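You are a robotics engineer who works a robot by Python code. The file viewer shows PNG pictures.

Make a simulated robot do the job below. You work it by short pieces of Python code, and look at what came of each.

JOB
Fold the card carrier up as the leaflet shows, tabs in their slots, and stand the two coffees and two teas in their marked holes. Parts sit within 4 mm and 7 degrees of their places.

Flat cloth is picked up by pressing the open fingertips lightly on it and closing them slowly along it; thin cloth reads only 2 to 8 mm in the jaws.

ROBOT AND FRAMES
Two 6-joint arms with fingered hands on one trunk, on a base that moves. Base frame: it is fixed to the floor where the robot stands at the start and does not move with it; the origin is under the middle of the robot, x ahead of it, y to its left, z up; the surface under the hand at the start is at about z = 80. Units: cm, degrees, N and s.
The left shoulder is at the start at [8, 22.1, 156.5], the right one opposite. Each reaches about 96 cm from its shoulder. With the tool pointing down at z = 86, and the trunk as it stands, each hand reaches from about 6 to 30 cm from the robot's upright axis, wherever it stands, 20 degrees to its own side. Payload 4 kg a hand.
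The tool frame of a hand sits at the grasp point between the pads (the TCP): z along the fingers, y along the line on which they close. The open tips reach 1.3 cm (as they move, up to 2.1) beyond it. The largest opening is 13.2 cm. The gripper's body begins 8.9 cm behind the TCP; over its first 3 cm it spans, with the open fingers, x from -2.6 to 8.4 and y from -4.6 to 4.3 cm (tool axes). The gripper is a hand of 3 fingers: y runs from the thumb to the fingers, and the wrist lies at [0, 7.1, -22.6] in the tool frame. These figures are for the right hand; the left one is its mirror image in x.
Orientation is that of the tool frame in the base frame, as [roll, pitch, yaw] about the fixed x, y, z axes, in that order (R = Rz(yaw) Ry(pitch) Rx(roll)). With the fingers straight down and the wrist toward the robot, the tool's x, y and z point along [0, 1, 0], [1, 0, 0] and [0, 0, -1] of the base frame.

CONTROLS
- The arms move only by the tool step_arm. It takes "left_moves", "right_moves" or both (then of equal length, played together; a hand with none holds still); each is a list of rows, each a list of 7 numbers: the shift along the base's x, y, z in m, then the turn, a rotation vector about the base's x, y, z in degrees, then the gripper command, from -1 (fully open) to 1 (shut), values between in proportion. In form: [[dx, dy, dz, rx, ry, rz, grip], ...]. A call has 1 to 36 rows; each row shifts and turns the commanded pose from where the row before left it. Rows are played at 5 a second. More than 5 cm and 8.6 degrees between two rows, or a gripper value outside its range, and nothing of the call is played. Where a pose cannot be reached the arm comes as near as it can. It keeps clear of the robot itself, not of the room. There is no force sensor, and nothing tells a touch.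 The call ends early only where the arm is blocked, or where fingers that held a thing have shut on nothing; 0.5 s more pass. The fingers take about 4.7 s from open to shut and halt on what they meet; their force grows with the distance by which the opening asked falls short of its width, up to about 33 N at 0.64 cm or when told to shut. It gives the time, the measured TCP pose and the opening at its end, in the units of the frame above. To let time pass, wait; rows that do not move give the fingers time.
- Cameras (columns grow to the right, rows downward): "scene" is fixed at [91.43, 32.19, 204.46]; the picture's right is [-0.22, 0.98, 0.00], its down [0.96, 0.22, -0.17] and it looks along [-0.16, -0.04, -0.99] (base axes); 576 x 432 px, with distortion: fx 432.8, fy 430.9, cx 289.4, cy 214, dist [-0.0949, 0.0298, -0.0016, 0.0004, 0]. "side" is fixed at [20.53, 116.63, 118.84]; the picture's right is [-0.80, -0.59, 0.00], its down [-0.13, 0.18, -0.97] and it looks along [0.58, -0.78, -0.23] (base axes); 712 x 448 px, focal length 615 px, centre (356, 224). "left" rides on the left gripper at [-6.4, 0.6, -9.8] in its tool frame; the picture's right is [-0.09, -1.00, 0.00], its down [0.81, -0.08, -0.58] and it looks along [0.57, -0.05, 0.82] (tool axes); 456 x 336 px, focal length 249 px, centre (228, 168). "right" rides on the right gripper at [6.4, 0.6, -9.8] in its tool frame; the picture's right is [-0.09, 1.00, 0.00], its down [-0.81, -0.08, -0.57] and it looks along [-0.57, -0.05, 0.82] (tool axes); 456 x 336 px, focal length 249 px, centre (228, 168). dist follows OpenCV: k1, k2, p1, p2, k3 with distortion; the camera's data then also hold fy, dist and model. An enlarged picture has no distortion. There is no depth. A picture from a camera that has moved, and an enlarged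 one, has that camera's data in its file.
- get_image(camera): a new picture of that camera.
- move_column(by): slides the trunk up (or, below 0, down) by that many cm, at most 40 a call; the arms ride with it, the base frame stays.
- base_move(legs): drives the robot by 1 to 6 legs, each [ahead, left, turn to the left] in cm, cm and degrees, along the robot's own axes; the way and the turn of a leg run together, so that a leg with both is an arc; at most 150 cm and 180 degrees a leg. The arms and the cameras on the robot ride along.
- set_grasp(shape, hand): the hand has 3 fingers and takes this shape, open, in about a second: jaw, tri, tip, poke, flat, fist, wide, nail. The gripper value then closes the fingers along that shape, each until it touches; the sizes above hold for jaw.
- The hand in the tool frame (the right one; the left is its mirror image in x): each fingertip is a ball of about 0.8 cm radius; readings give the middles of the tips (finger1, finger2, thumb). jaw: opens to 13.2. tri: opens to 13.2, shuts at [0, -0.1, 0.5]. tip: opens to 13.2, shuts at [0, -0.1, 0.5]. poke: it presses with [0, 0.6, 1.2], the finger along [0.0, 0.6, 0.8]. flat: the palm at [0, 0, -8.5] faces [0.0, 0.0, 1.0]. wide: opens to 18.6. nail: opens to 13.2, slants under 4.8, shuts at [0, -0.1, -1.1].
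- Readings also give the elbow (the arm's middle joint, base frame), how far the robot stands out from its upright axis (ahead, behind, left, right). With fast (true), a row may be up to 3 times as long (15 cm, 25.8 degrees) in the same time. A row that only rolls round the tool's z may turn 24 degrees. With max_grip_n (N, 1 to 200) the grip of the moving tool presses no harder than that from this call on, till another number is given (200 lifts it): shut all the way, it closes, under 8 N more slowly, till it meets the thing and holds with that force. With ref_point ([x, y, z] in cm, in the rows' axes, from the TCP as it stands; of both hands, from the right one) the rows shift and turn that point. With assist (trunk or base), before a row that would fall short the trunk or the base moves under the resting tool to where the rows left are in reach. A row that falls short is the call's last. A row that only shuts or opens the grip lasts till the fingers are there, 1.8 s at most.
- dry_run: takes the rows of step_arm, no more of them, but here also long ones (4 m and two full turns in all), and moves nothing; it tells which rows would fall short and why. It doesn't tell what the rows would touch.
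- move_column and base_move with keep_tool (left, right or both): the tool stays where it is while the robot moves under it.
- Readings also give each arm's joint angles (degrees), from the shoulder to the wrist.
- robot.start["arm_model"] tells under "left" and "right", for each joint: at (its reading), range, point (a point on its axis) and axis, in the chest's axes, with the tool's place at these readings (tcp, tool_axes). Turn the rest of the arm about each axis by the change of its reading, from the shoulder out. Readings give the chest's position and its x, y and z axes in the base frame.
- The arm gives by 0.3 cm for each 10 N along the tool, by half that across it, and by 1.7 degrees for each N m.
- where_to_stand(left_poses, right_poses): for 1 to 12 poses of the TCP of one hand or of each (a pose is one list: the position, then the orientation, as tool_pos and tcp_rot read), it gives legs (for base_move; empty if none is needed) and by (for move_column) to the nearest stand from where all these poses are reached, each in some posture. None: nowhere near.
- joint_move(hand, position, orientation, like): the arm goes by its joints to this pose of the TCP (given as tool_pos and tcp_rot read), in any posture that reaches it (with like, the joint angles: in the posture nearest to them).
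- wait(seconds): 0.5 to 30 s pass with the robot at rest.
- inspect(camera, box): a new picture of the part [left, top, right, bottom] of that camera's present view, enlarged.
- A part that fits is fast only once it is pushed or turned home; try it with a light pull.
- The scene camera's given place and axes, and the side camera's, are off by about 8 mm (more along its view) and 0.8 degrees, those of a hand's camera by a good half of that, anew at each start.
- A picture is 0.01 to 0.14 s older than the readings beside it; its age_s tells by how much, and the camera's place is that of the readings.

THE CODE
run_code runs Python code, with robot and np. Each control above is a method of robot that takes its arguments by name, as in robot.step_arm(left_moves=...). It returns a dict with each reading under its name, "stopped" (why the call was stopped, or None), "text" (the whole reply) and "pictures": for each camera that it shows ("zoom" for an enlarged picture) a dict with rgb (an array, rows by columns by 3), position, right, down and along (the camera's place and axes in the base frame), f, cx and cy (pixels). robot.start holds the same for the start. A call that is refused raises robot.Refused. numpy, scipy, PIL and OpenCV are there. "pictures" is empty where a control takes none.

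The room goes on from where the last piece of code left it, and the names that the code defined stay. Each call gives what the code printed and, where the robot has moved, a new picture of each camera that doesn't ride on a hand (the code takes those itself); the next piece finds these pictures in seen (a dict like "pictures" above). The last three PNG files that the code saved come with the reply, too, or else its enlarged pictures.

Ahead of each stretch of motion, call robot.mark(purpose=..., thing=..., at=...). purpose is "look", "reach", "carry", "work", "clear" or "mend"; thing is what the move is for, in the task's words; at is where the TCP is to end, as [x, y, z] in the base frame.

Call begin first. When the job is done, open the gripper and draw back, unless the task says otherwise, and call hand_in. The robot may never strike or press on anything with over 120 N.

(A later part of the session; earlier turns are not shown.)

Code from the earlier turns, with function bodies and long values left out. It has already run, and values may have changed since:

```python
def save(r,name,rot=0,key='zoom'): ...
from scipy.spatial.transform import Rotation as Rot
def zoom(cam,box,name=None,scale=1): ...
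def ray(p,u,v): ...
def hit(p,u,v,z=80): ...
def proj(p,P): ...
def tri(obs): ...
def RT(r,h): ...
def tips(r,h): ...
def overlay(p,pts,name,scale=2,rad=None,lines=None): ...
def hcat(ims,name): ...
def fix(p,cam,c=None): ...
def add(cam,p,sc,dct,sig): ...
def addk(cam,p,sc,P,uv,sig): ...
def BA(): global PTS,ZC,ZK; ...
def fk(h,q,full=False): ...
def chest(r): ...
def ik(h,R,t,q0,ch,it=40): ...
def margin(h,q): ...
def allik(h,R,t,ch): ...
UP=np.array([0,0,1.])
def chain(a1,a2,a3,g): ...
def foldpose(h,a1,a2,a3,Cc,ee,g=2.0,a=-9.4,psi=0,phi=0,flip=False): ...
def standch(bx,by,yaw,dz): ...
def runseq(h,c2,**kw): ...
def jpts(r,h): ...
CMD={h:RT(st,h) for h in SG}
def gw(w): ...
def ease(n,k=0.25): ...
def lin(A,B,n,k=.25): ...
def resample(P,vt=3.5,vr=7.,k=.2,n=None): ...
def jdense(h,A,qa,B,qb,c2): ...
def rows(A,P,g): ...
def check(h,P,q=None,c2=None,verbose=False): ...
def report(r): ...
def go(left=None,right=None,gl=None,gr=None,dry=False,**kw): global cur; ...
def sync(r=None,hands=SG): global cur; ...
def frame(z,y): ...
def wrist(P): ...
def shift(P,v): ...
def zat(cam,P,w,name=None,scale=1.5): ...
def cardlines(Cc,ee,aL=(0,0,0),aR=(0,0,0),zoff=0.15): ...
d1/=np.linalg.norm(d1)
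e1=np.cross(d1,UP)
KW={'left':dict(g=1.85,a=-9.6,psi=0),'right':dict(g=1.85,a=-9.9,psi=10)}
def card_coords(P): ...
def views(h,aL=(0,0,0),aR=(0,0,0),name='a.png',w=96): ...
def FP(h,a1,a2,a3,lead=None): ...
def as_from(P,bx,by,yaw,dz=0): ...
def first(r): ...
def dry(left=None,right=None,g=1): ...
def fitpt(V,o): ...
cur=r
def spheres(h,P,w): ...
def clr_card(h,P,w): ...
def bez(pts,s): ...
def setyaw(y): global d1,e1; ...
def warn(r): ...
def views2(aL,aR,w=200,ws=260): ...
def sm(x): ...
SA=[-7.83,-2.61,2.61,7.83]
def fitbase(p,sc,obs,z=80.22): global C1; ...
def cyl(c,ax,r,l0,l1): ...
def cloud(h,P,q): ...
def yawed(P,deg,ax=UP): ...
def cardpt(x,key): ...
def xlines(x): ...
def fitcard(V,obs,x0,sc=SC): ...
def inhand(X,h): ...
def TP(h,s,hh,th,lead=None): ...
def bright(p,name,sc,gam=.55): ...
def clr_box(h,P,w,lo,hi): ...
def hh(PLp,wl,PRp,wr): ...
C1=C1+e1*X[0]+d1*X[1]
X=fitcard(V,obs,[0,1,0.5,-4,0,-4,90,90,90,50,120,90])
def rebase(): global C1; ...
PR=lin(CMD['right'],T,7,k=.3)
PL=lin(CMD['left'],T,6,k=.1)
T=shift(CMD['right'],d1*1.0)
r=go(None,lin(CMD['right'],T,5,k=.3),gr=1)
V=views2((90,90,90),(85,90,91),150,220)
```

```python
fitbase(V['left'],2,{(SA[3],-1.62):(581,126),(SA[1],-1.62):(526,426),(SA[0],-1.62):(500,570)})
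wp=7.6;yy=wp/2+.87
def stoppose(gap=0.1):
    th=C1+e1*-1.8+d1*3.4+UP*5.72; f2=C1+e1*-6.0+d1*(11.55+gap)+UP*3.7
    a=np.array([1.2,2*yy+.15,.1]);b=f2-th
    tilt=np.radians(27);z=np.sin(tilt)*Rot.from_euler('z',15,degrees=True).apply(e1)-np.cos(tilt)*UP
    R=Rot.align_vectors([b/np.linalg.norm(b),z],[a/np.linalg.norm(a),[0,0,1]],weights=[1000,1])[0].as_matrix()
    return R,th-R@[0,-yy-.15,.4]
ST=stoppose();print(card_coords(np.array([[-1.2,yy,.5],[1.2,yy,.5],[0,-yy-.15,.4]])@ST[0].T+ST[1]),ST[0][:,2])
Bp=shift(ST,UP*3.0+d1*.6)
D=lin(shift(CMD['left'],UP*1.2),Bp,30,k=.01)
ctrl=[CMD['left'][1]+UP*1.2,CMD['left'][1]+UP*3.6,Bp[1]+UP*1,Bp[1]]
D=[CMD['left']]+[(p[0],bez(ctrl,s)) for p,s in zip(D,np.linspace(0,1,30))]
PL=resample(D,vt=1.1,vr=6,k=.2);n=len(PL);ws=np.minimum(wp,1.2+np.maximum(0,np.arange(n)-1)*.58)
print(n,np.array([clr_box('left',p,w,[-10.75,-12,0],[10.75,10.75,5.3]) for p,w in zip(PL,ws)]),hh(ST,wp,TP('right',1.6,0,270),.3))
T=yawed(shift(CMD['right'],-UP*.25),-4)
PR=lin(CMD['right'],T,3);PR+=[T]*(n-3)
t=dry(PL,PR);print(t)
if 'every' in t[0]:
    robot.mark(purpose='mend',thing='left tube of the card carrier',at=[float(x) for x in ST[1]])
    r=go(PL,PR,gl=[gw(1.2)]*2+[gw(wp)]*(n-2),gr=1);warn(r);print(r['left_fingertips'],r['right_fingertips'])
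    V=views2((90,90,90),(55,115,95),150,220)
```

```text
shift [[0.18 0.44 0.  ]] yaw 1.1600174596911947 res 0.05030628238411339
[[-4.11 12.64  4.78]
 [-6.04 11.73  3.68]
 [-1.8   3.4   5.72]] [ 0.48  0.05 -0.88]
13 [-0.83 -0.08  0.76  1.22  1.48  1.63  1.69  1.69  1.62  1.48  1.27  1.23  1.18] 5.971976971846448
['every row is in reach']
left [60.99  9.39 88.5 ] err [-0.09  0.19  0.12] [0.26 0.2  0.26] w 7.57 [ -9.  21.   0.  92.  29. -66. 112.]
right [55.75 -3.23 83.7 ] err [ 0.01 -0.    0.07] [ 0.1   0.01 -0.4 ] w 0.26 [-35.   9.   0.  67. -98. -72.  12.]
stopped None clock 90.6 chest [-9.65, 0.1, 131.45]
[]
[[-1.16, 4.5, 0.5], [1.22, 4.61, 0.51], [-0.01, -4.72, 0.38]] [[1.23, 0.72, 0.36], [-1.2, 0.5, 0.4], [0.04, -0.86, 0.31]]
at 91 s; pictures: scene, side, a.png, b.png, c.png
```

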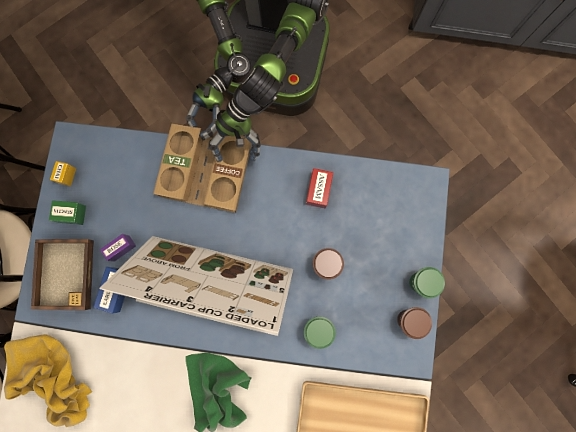

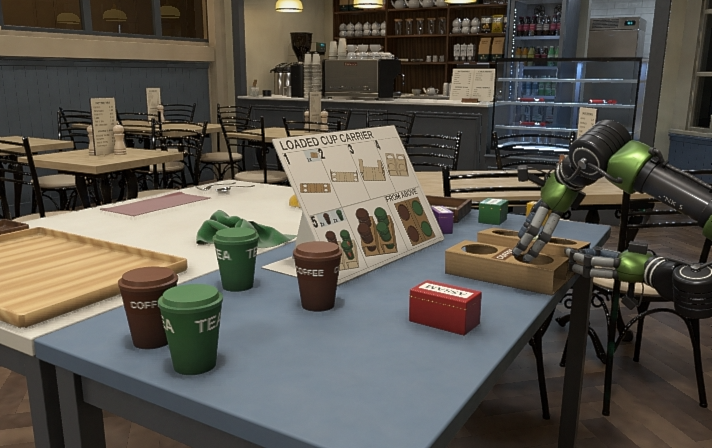

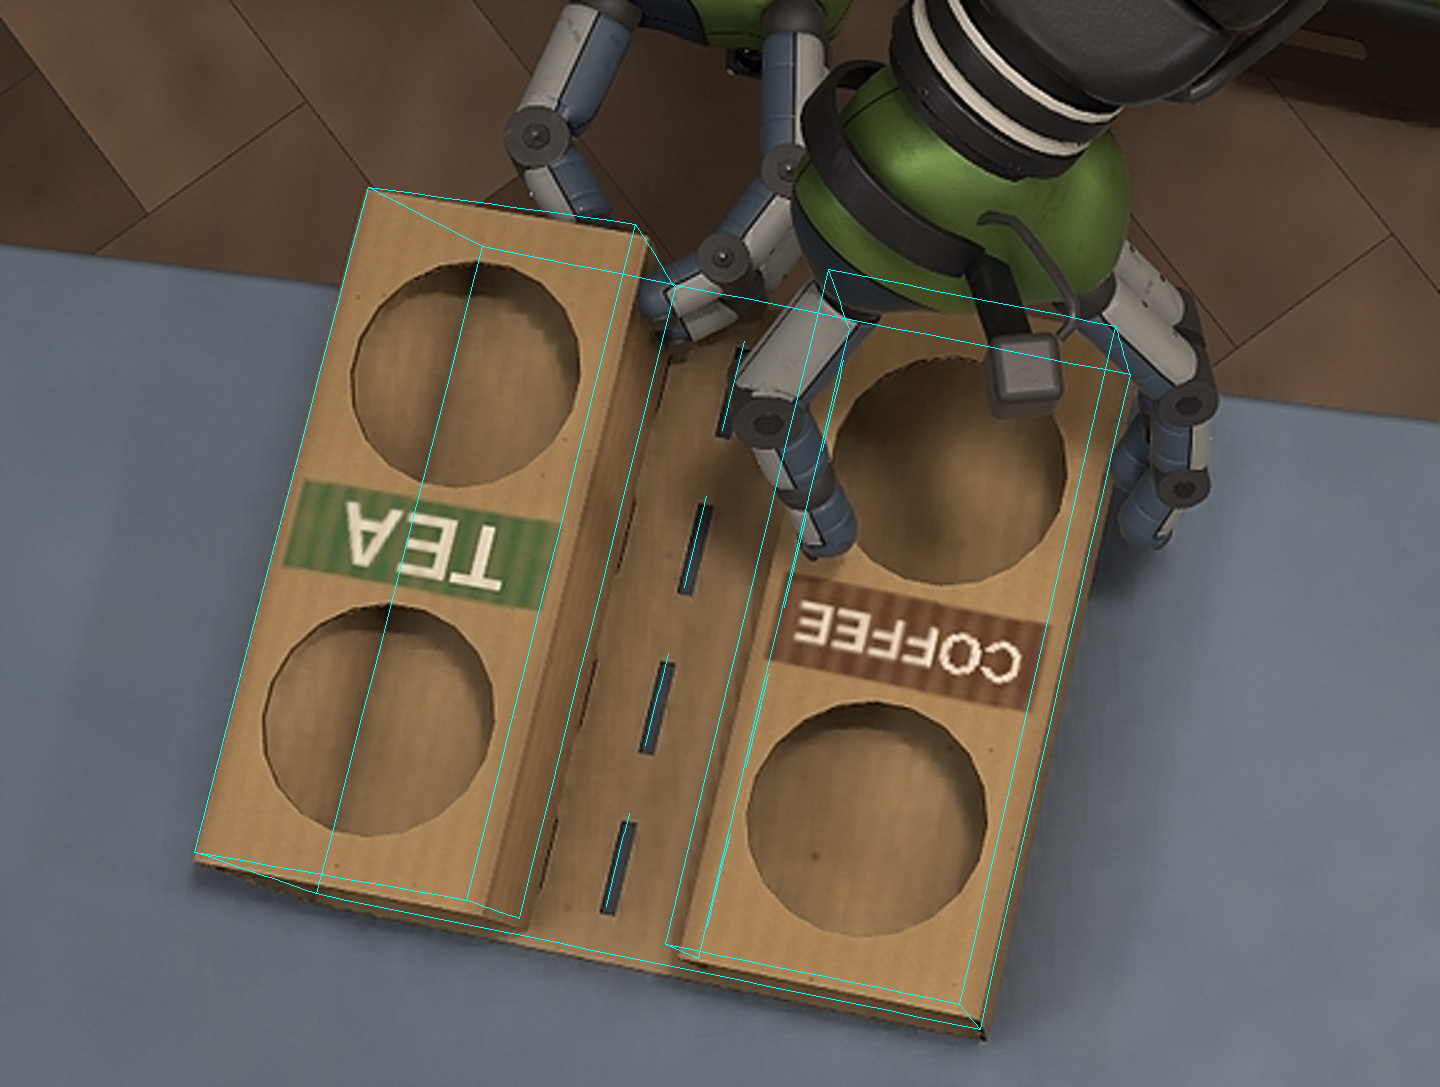

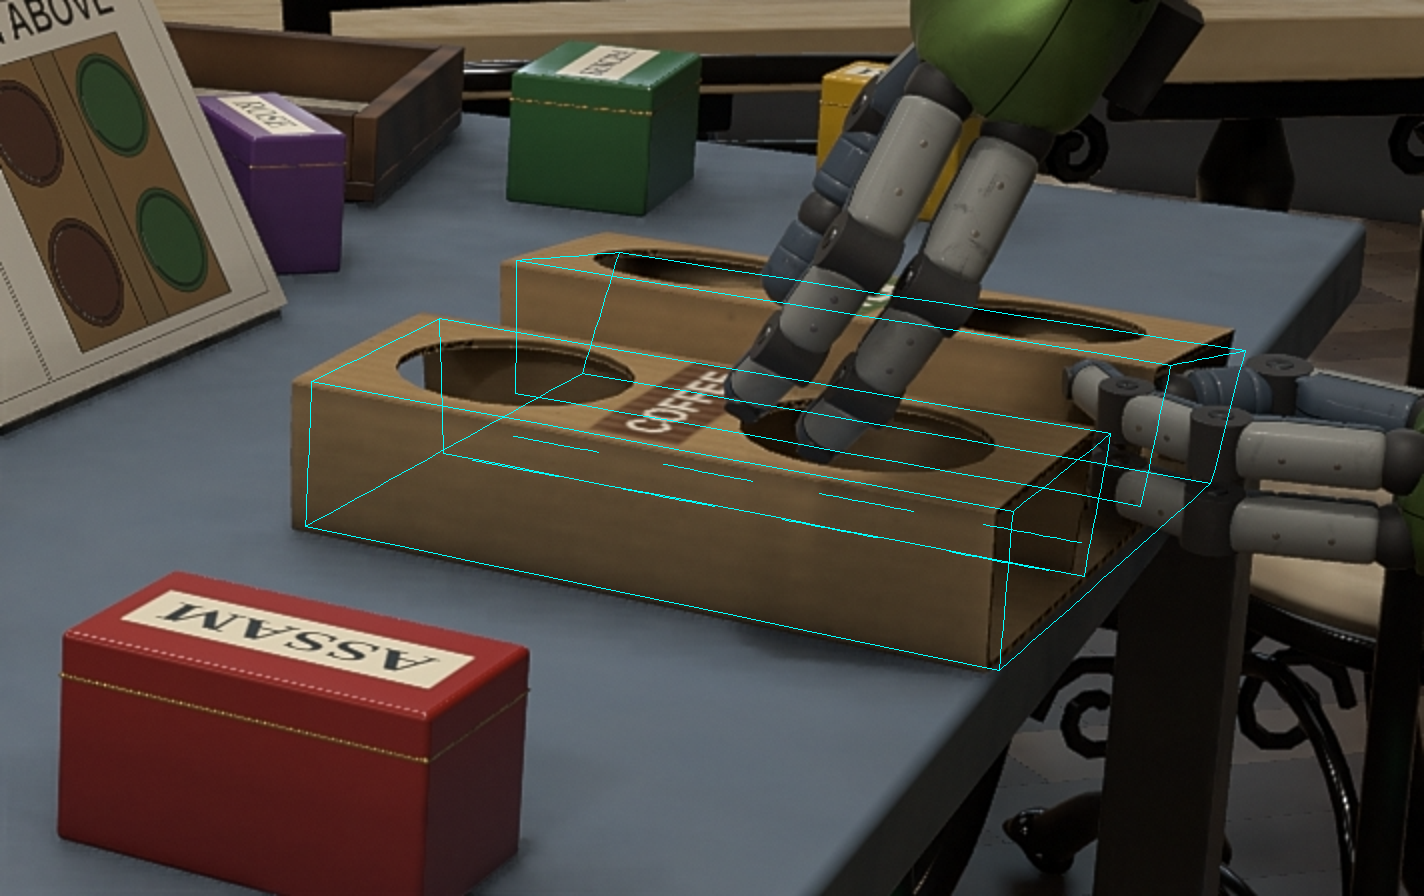

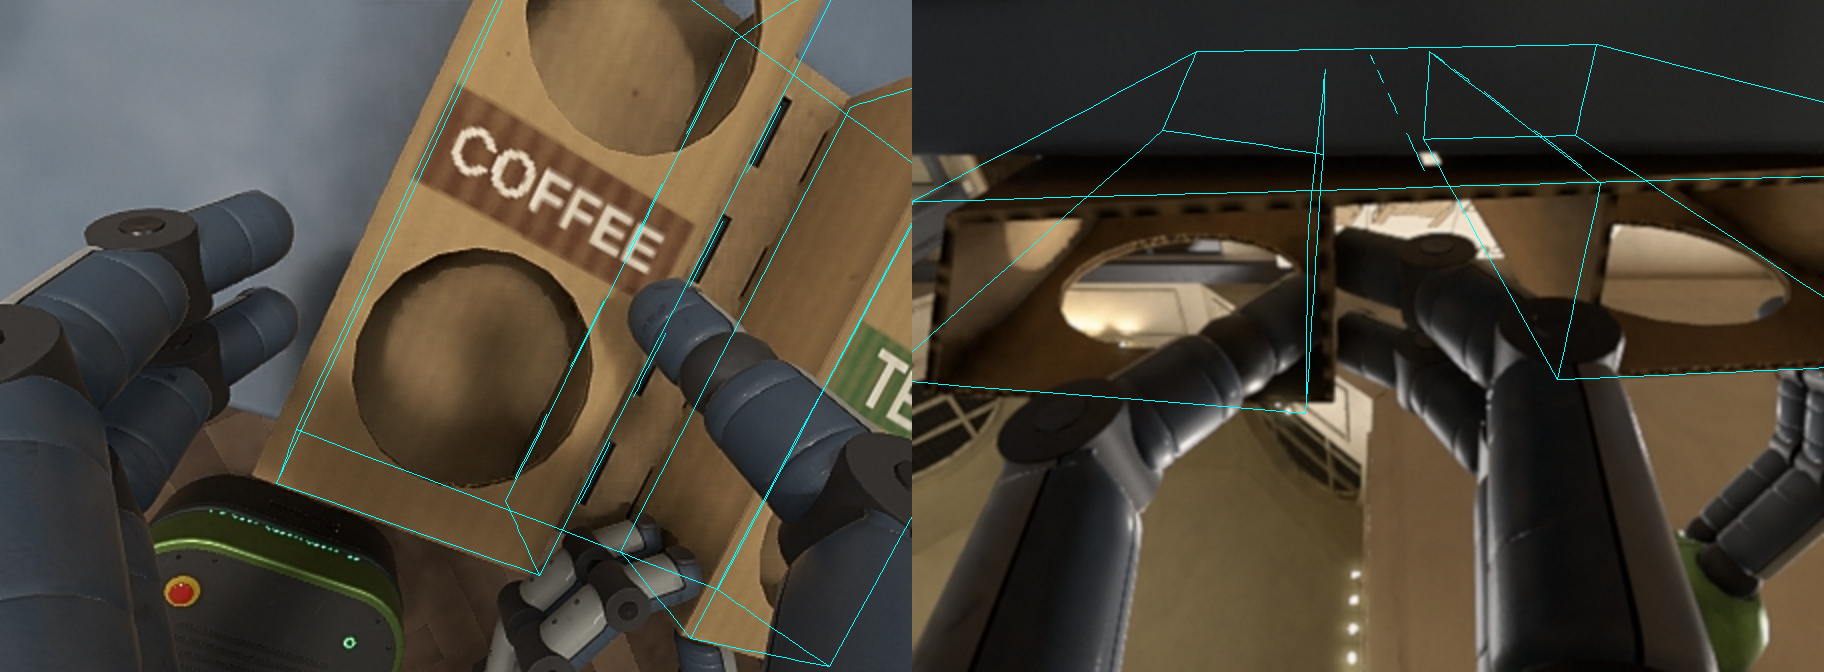

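```python
fitbase(V['scene'],2.5,{(SA[3],-1.62):(618,868),(SA[2],-1.62):(657,707),(SA[1],-1.62):(695,549)},z=80.55)
ST=shift(stoppose(0.05),-UP*.3)
PL=resample([CMD['left'],shift(ST,UP*.9+d1*.35),ST],n=6,k=.3)
print(card_coords(CMD['right'][1]))
A=shift(CMD['right'],UP*.35);T=shift(A,d1*1.8)
PR=[CMD['right']]*5+[A]+lin(A,T,7,k=.3);PL+=[ST]*7
robot.mark(purpose='work',thing='right tabs of the card carrier',at=[float(x) for x in T[1]])
r=go(PL,PR,gr=1);warn(r);print(r['left_fingertips'],r['right_fingertips'],card_coords(tips(r,'left')))
V=views2((90,90,90),(80,95,91),150,220)
```

```text
shift [[0.3  0.14 0.  ]] yaw 1.3347825368380974 res 0.012545588271080987
[[-9.59 -3.99  3.61]]
left [61.54  9.03 85.6 ] err [0.18 0.3  0.53] [-0.22 -0.5   0.03] w 7.7 [ -9.  20.   0.  87.  31. -61. 109.]
right [55.68 -1.58 83.97] err [-0.01 -0.15 -0.01] [ 0.29  0.14 -0.5 ] w 0.26 [-37.  11.   0.  65. -98. -74.  12.]
stopped None clock 93.9 chest [-9.68, -0.03, 131.42]
[]
[[-1.16, 4.5, 0.5], [1.18, 4.7, 0.55], [0.0, -4.83, 0.43]] [[1.23, 0.72, 0.36], [-1.2, 0.5, 0.4], [0.04, -0.86, 0.31]] [[-3.91 12.75  4.98]
 [-5.83 12.04  3.82]
 [-1.59  3.69  5.96]]
at 94 s; pictures: scene, side, a.png, b.png, c.png
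```

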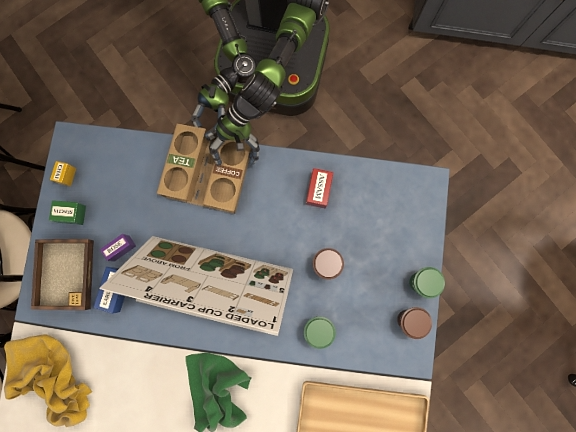

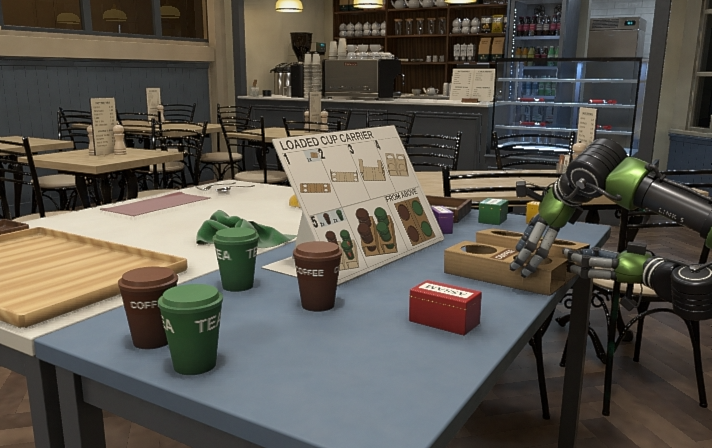

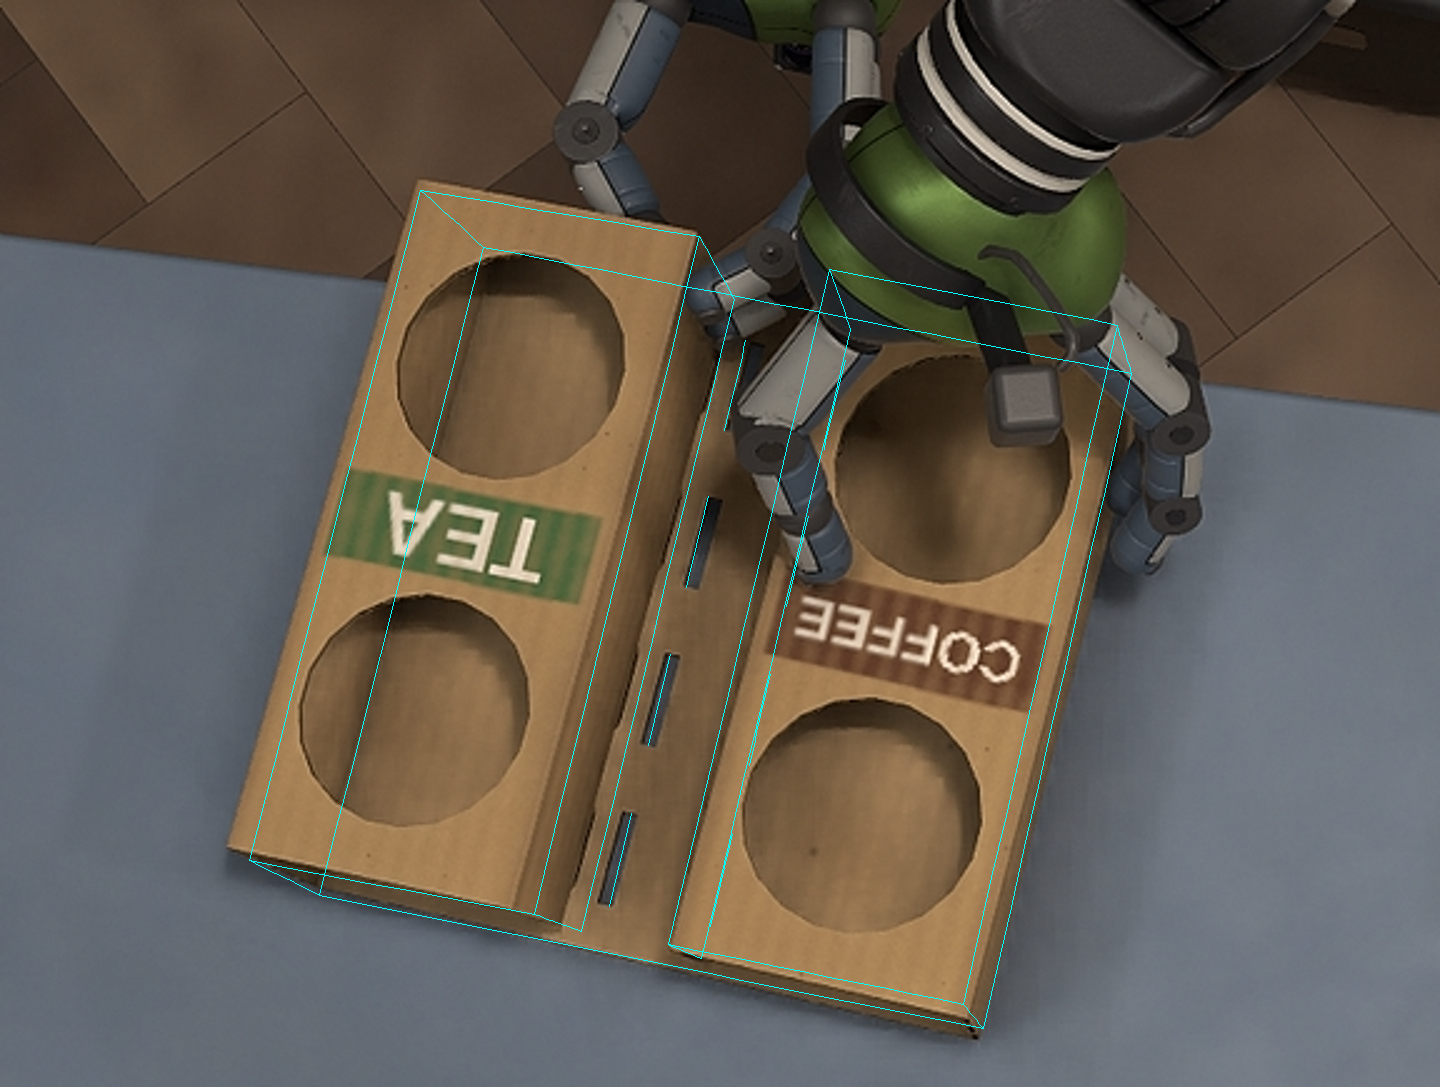

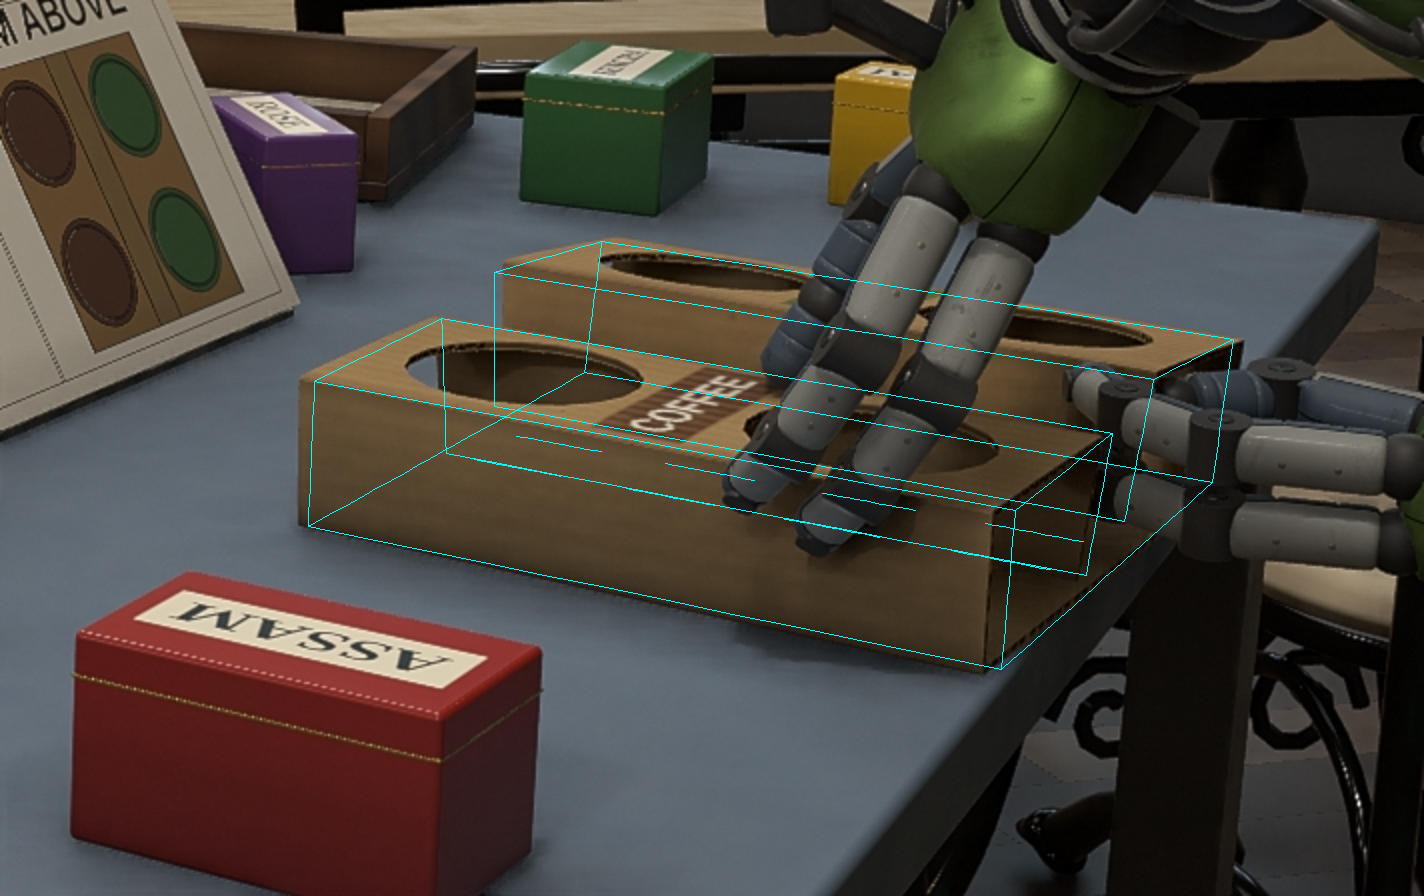

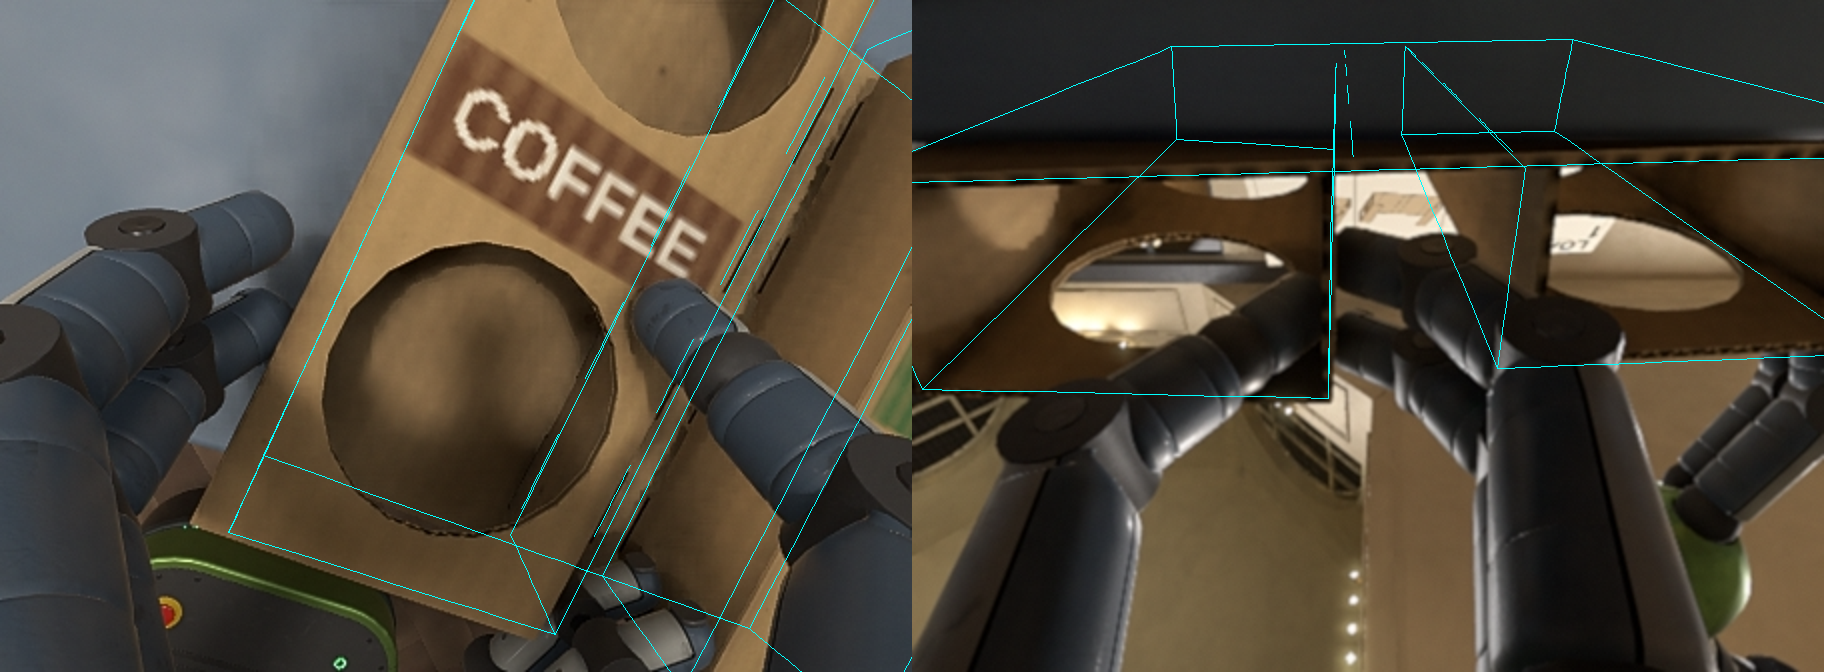

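```python
T=shift(CMD['right'],d1*0.85-UP*.3)
robot.mark(purpose='work',thing='right tabs of the card carrier',at=[float(x) for x in T[1]])
r=go(None,lin(CMD['right'],T,4,k=.3),gr=1);warn(r);print(r['left_fingertips'],r['right_fingertips'])
za=zat('scene',C1,96);bright(za,'a.png',2.3,.7)
bright(zoom('left',[270,0,456,290]),'b.png',2.5,.6)
bright(zoom('right',[80,30,380,240]),'c.png',2,.5);
```

```text
left [61.57  9.04 85.55] err [0.21 0.31 0.48] [-0.11 -0.33 -0.08] w 7.52 [ -9.  20.   0.  87.  31. -61. 109.]
right [55.76 -0.78 83.69] err [ 0.09 -0.2   0.01] [ 0.3   0.04 -0.5 ] w 0.2 [-38.  12.   0.  63. -98. -75.  13.]
stopped None clock 95.4 chest [-9.63, -0.03, 131.41]
[]
[[-1.16, 4.5, 0.5], [1.18, 4.7, 0.55], [0.03, -4.77, 0.34]] [[1.17, 0.76, 0.41], [-1.2, 0.5, 0.4], [0.04, -0.86, 0.31]]
at 95 s; pictures: scene, side, a.png, b.png, c.png
```

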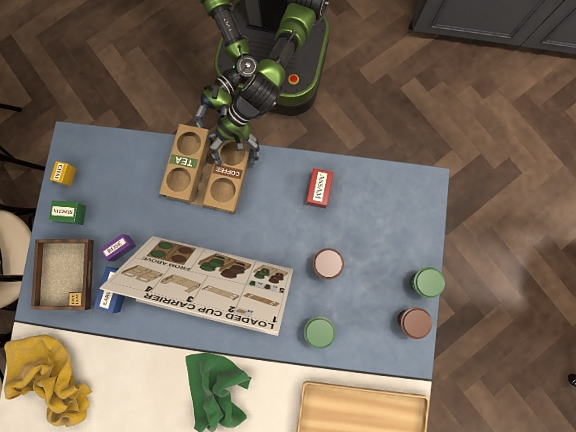

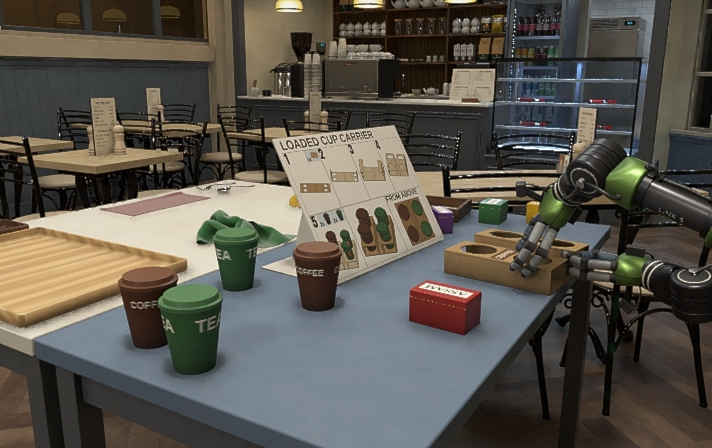

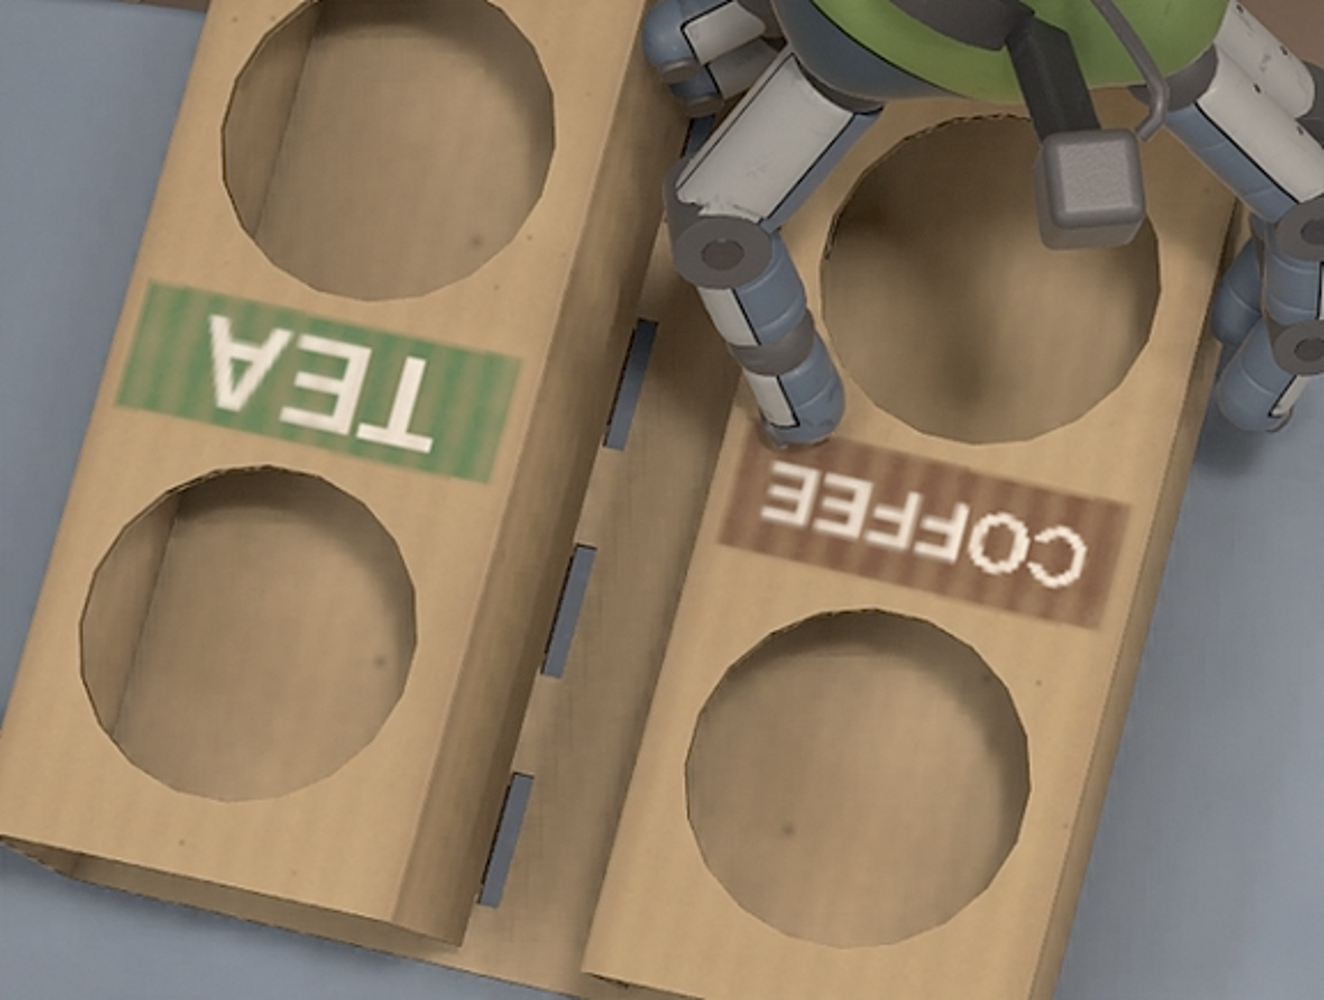

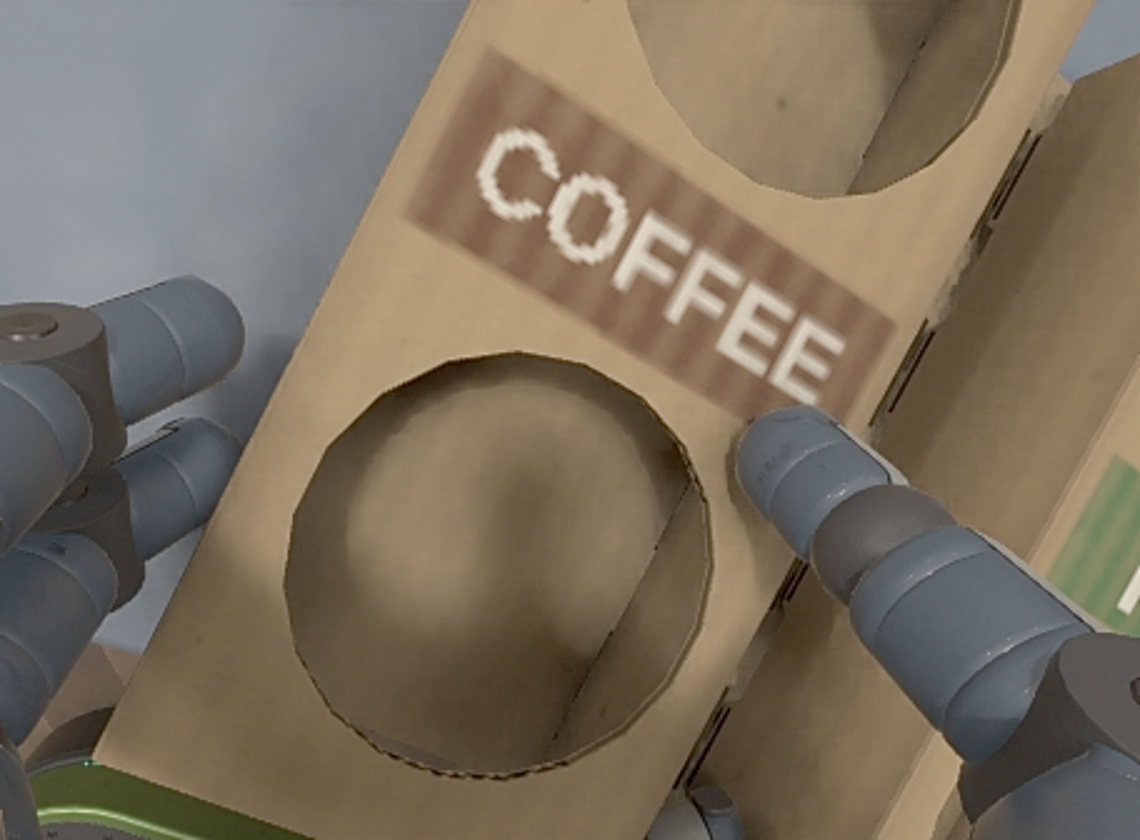

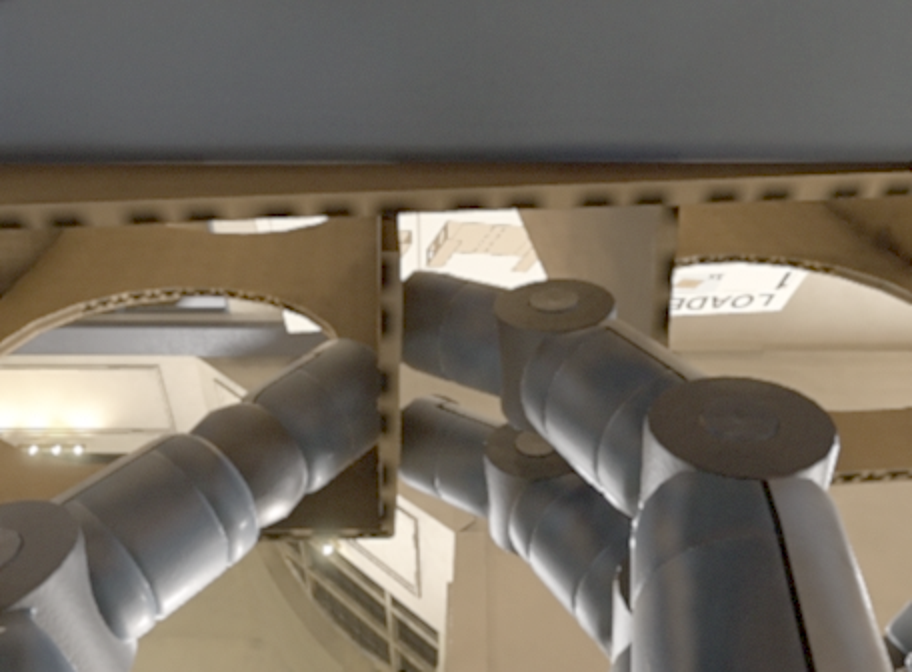

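```python
A=CMD['right']
PR=[shift(A,d1*x-UP*z) for x,z in ((.2,.04),(.38,.12),(.45,.3),(.47,.5))]
robot.mark(purpose='work',thing='right tabs of the card carrier',at=[float(x) for x in PR[-1][1]])
r=go(None,PR,gr=1);warn(r);print(r['left_fingertips'],r['right_fingertips'])
za=zat('scene',C1,96);bright(za,'a.png',2.3,.7)
bright(zoom('left',[270,0,456,290]),'b.png',2.5,.6)
bright(zoom('right',[80,30,380,240]),'c.png',2,.5);
```

```text
left [61.53  9.04 85.6 ] err [0.17 0.31 0.53] [-0.14 -0.46  0.08] w 7.68 [ -9.  20.   0.  87.  31. -61. 109.]
right [55.67 -0.28 83.51] err [ 0.01 -0.17  0.33] [ 0.12 -0.16 -0.59] w 0.24 [-38.  13.   0.  61. -98. -76.  14.]
stopped None clock 96.8 chest [-9.72, -0.05, 131.42]
[]
[[-1.16, 4.5, 0.5], [1.18, 4.7, 0.55], [0.02, -4.79, 0.44]] [[1.17, 0.76, 0.41], [-1.2, 0.5, 0.4], [0.04, -0.86, 0.31]]
at 97 s; pictures: scene, side, a.png, b.png, c.png
```

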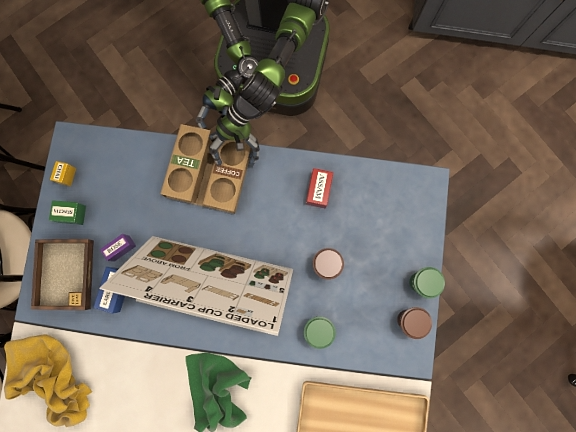

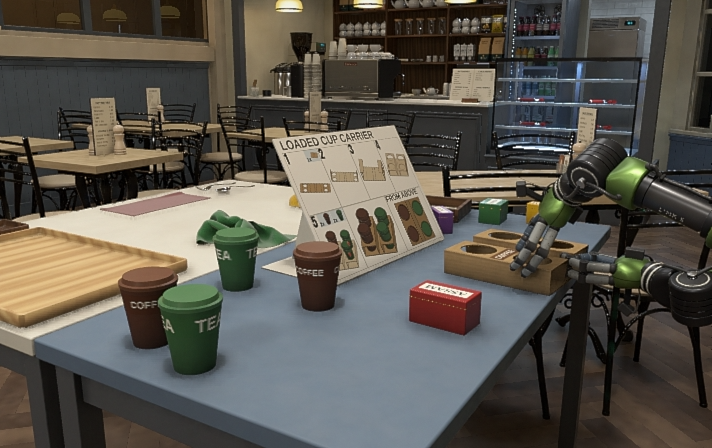

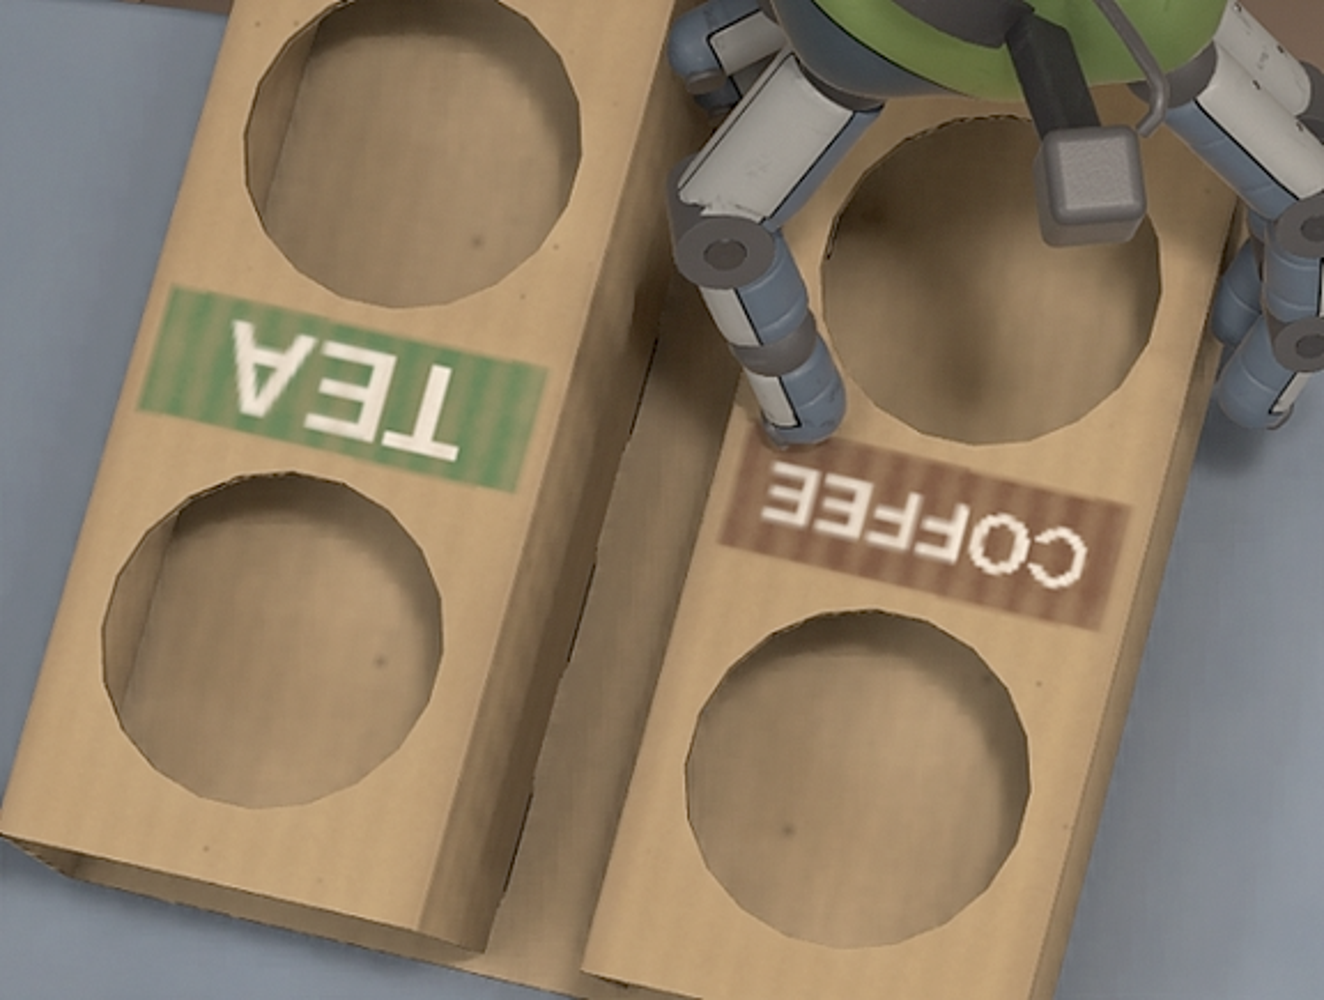

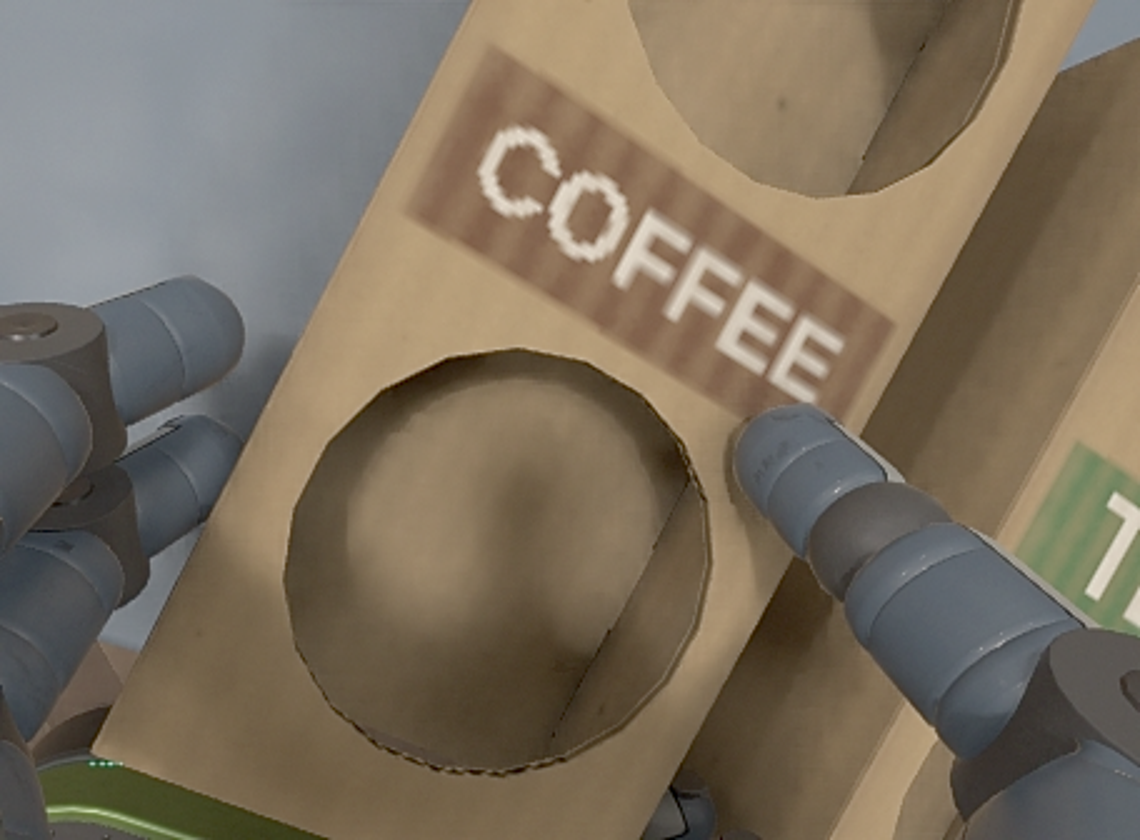

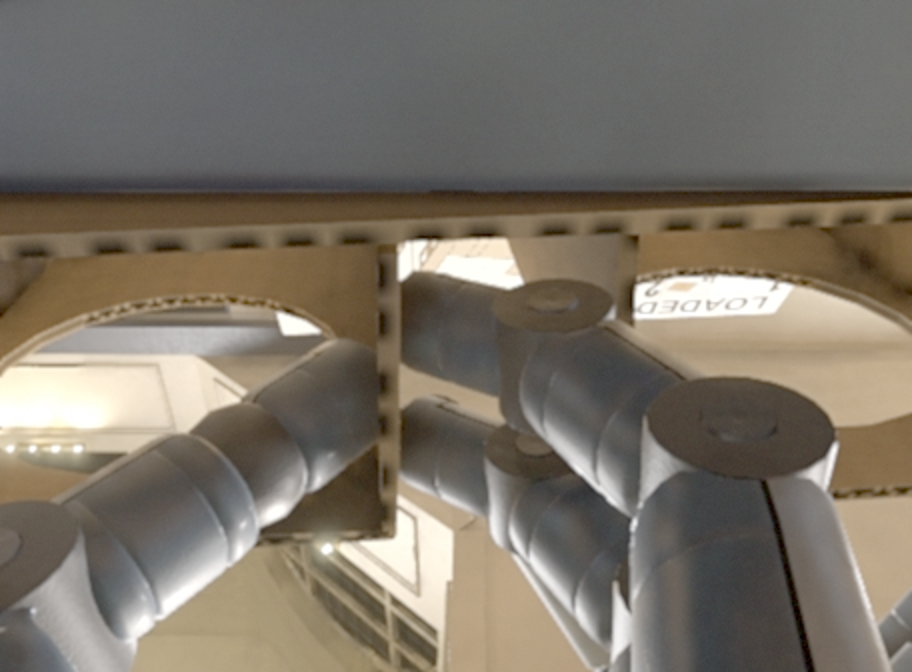

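```python
A=CMD['right']
PR=[shift(A,-UP*z) for z in (.15,.3,.38)]
robot.mark(purpose='work',thing='right tabs of the card carrier',at=[float(x) for x in PR[-1][1]])
r=go(None,PR,gr=1);warn(r);print(r['left_fingertips'],r['right_fingertips'])
za=zat('scene',C1,96);bright(za,'a.png',2.3,.7)
bright(zat('side',C1-e1*10+UP*2,110),'b.png',1.8,.55)
bright(zoom('right',[80,30,380,240]),'c.png',2,.5);
```

```text
left [61.54  9.06 85.58] err [0.18 0.33 0.51] [-0.14 -0.46  0.28] w 7.58 [ -9.  20.   0.  87.  31. -61. 109.]
right [55.67 -0.25 83.47] err [ 0.01 -0.14  0.67] [ 0.13 -0.25 -0.78] w 0.24 [-38.  13.   0.  60. -98. -76.  14.]
stopped None clock 98.1 chest [-9.92, -0.03, 131.49]
[]
[[-1.16, 4.5, 0.5], [1.18, 4.7, 0.55], [0.02, -4.79, 0.44]] [[1.17, 0.76, 0.41], [-1.2, 0.5, 0.4], [0.04, -0.86, 0.31]]
at 98 s; pictures: scene, side, a.png, b.png, c.png
```

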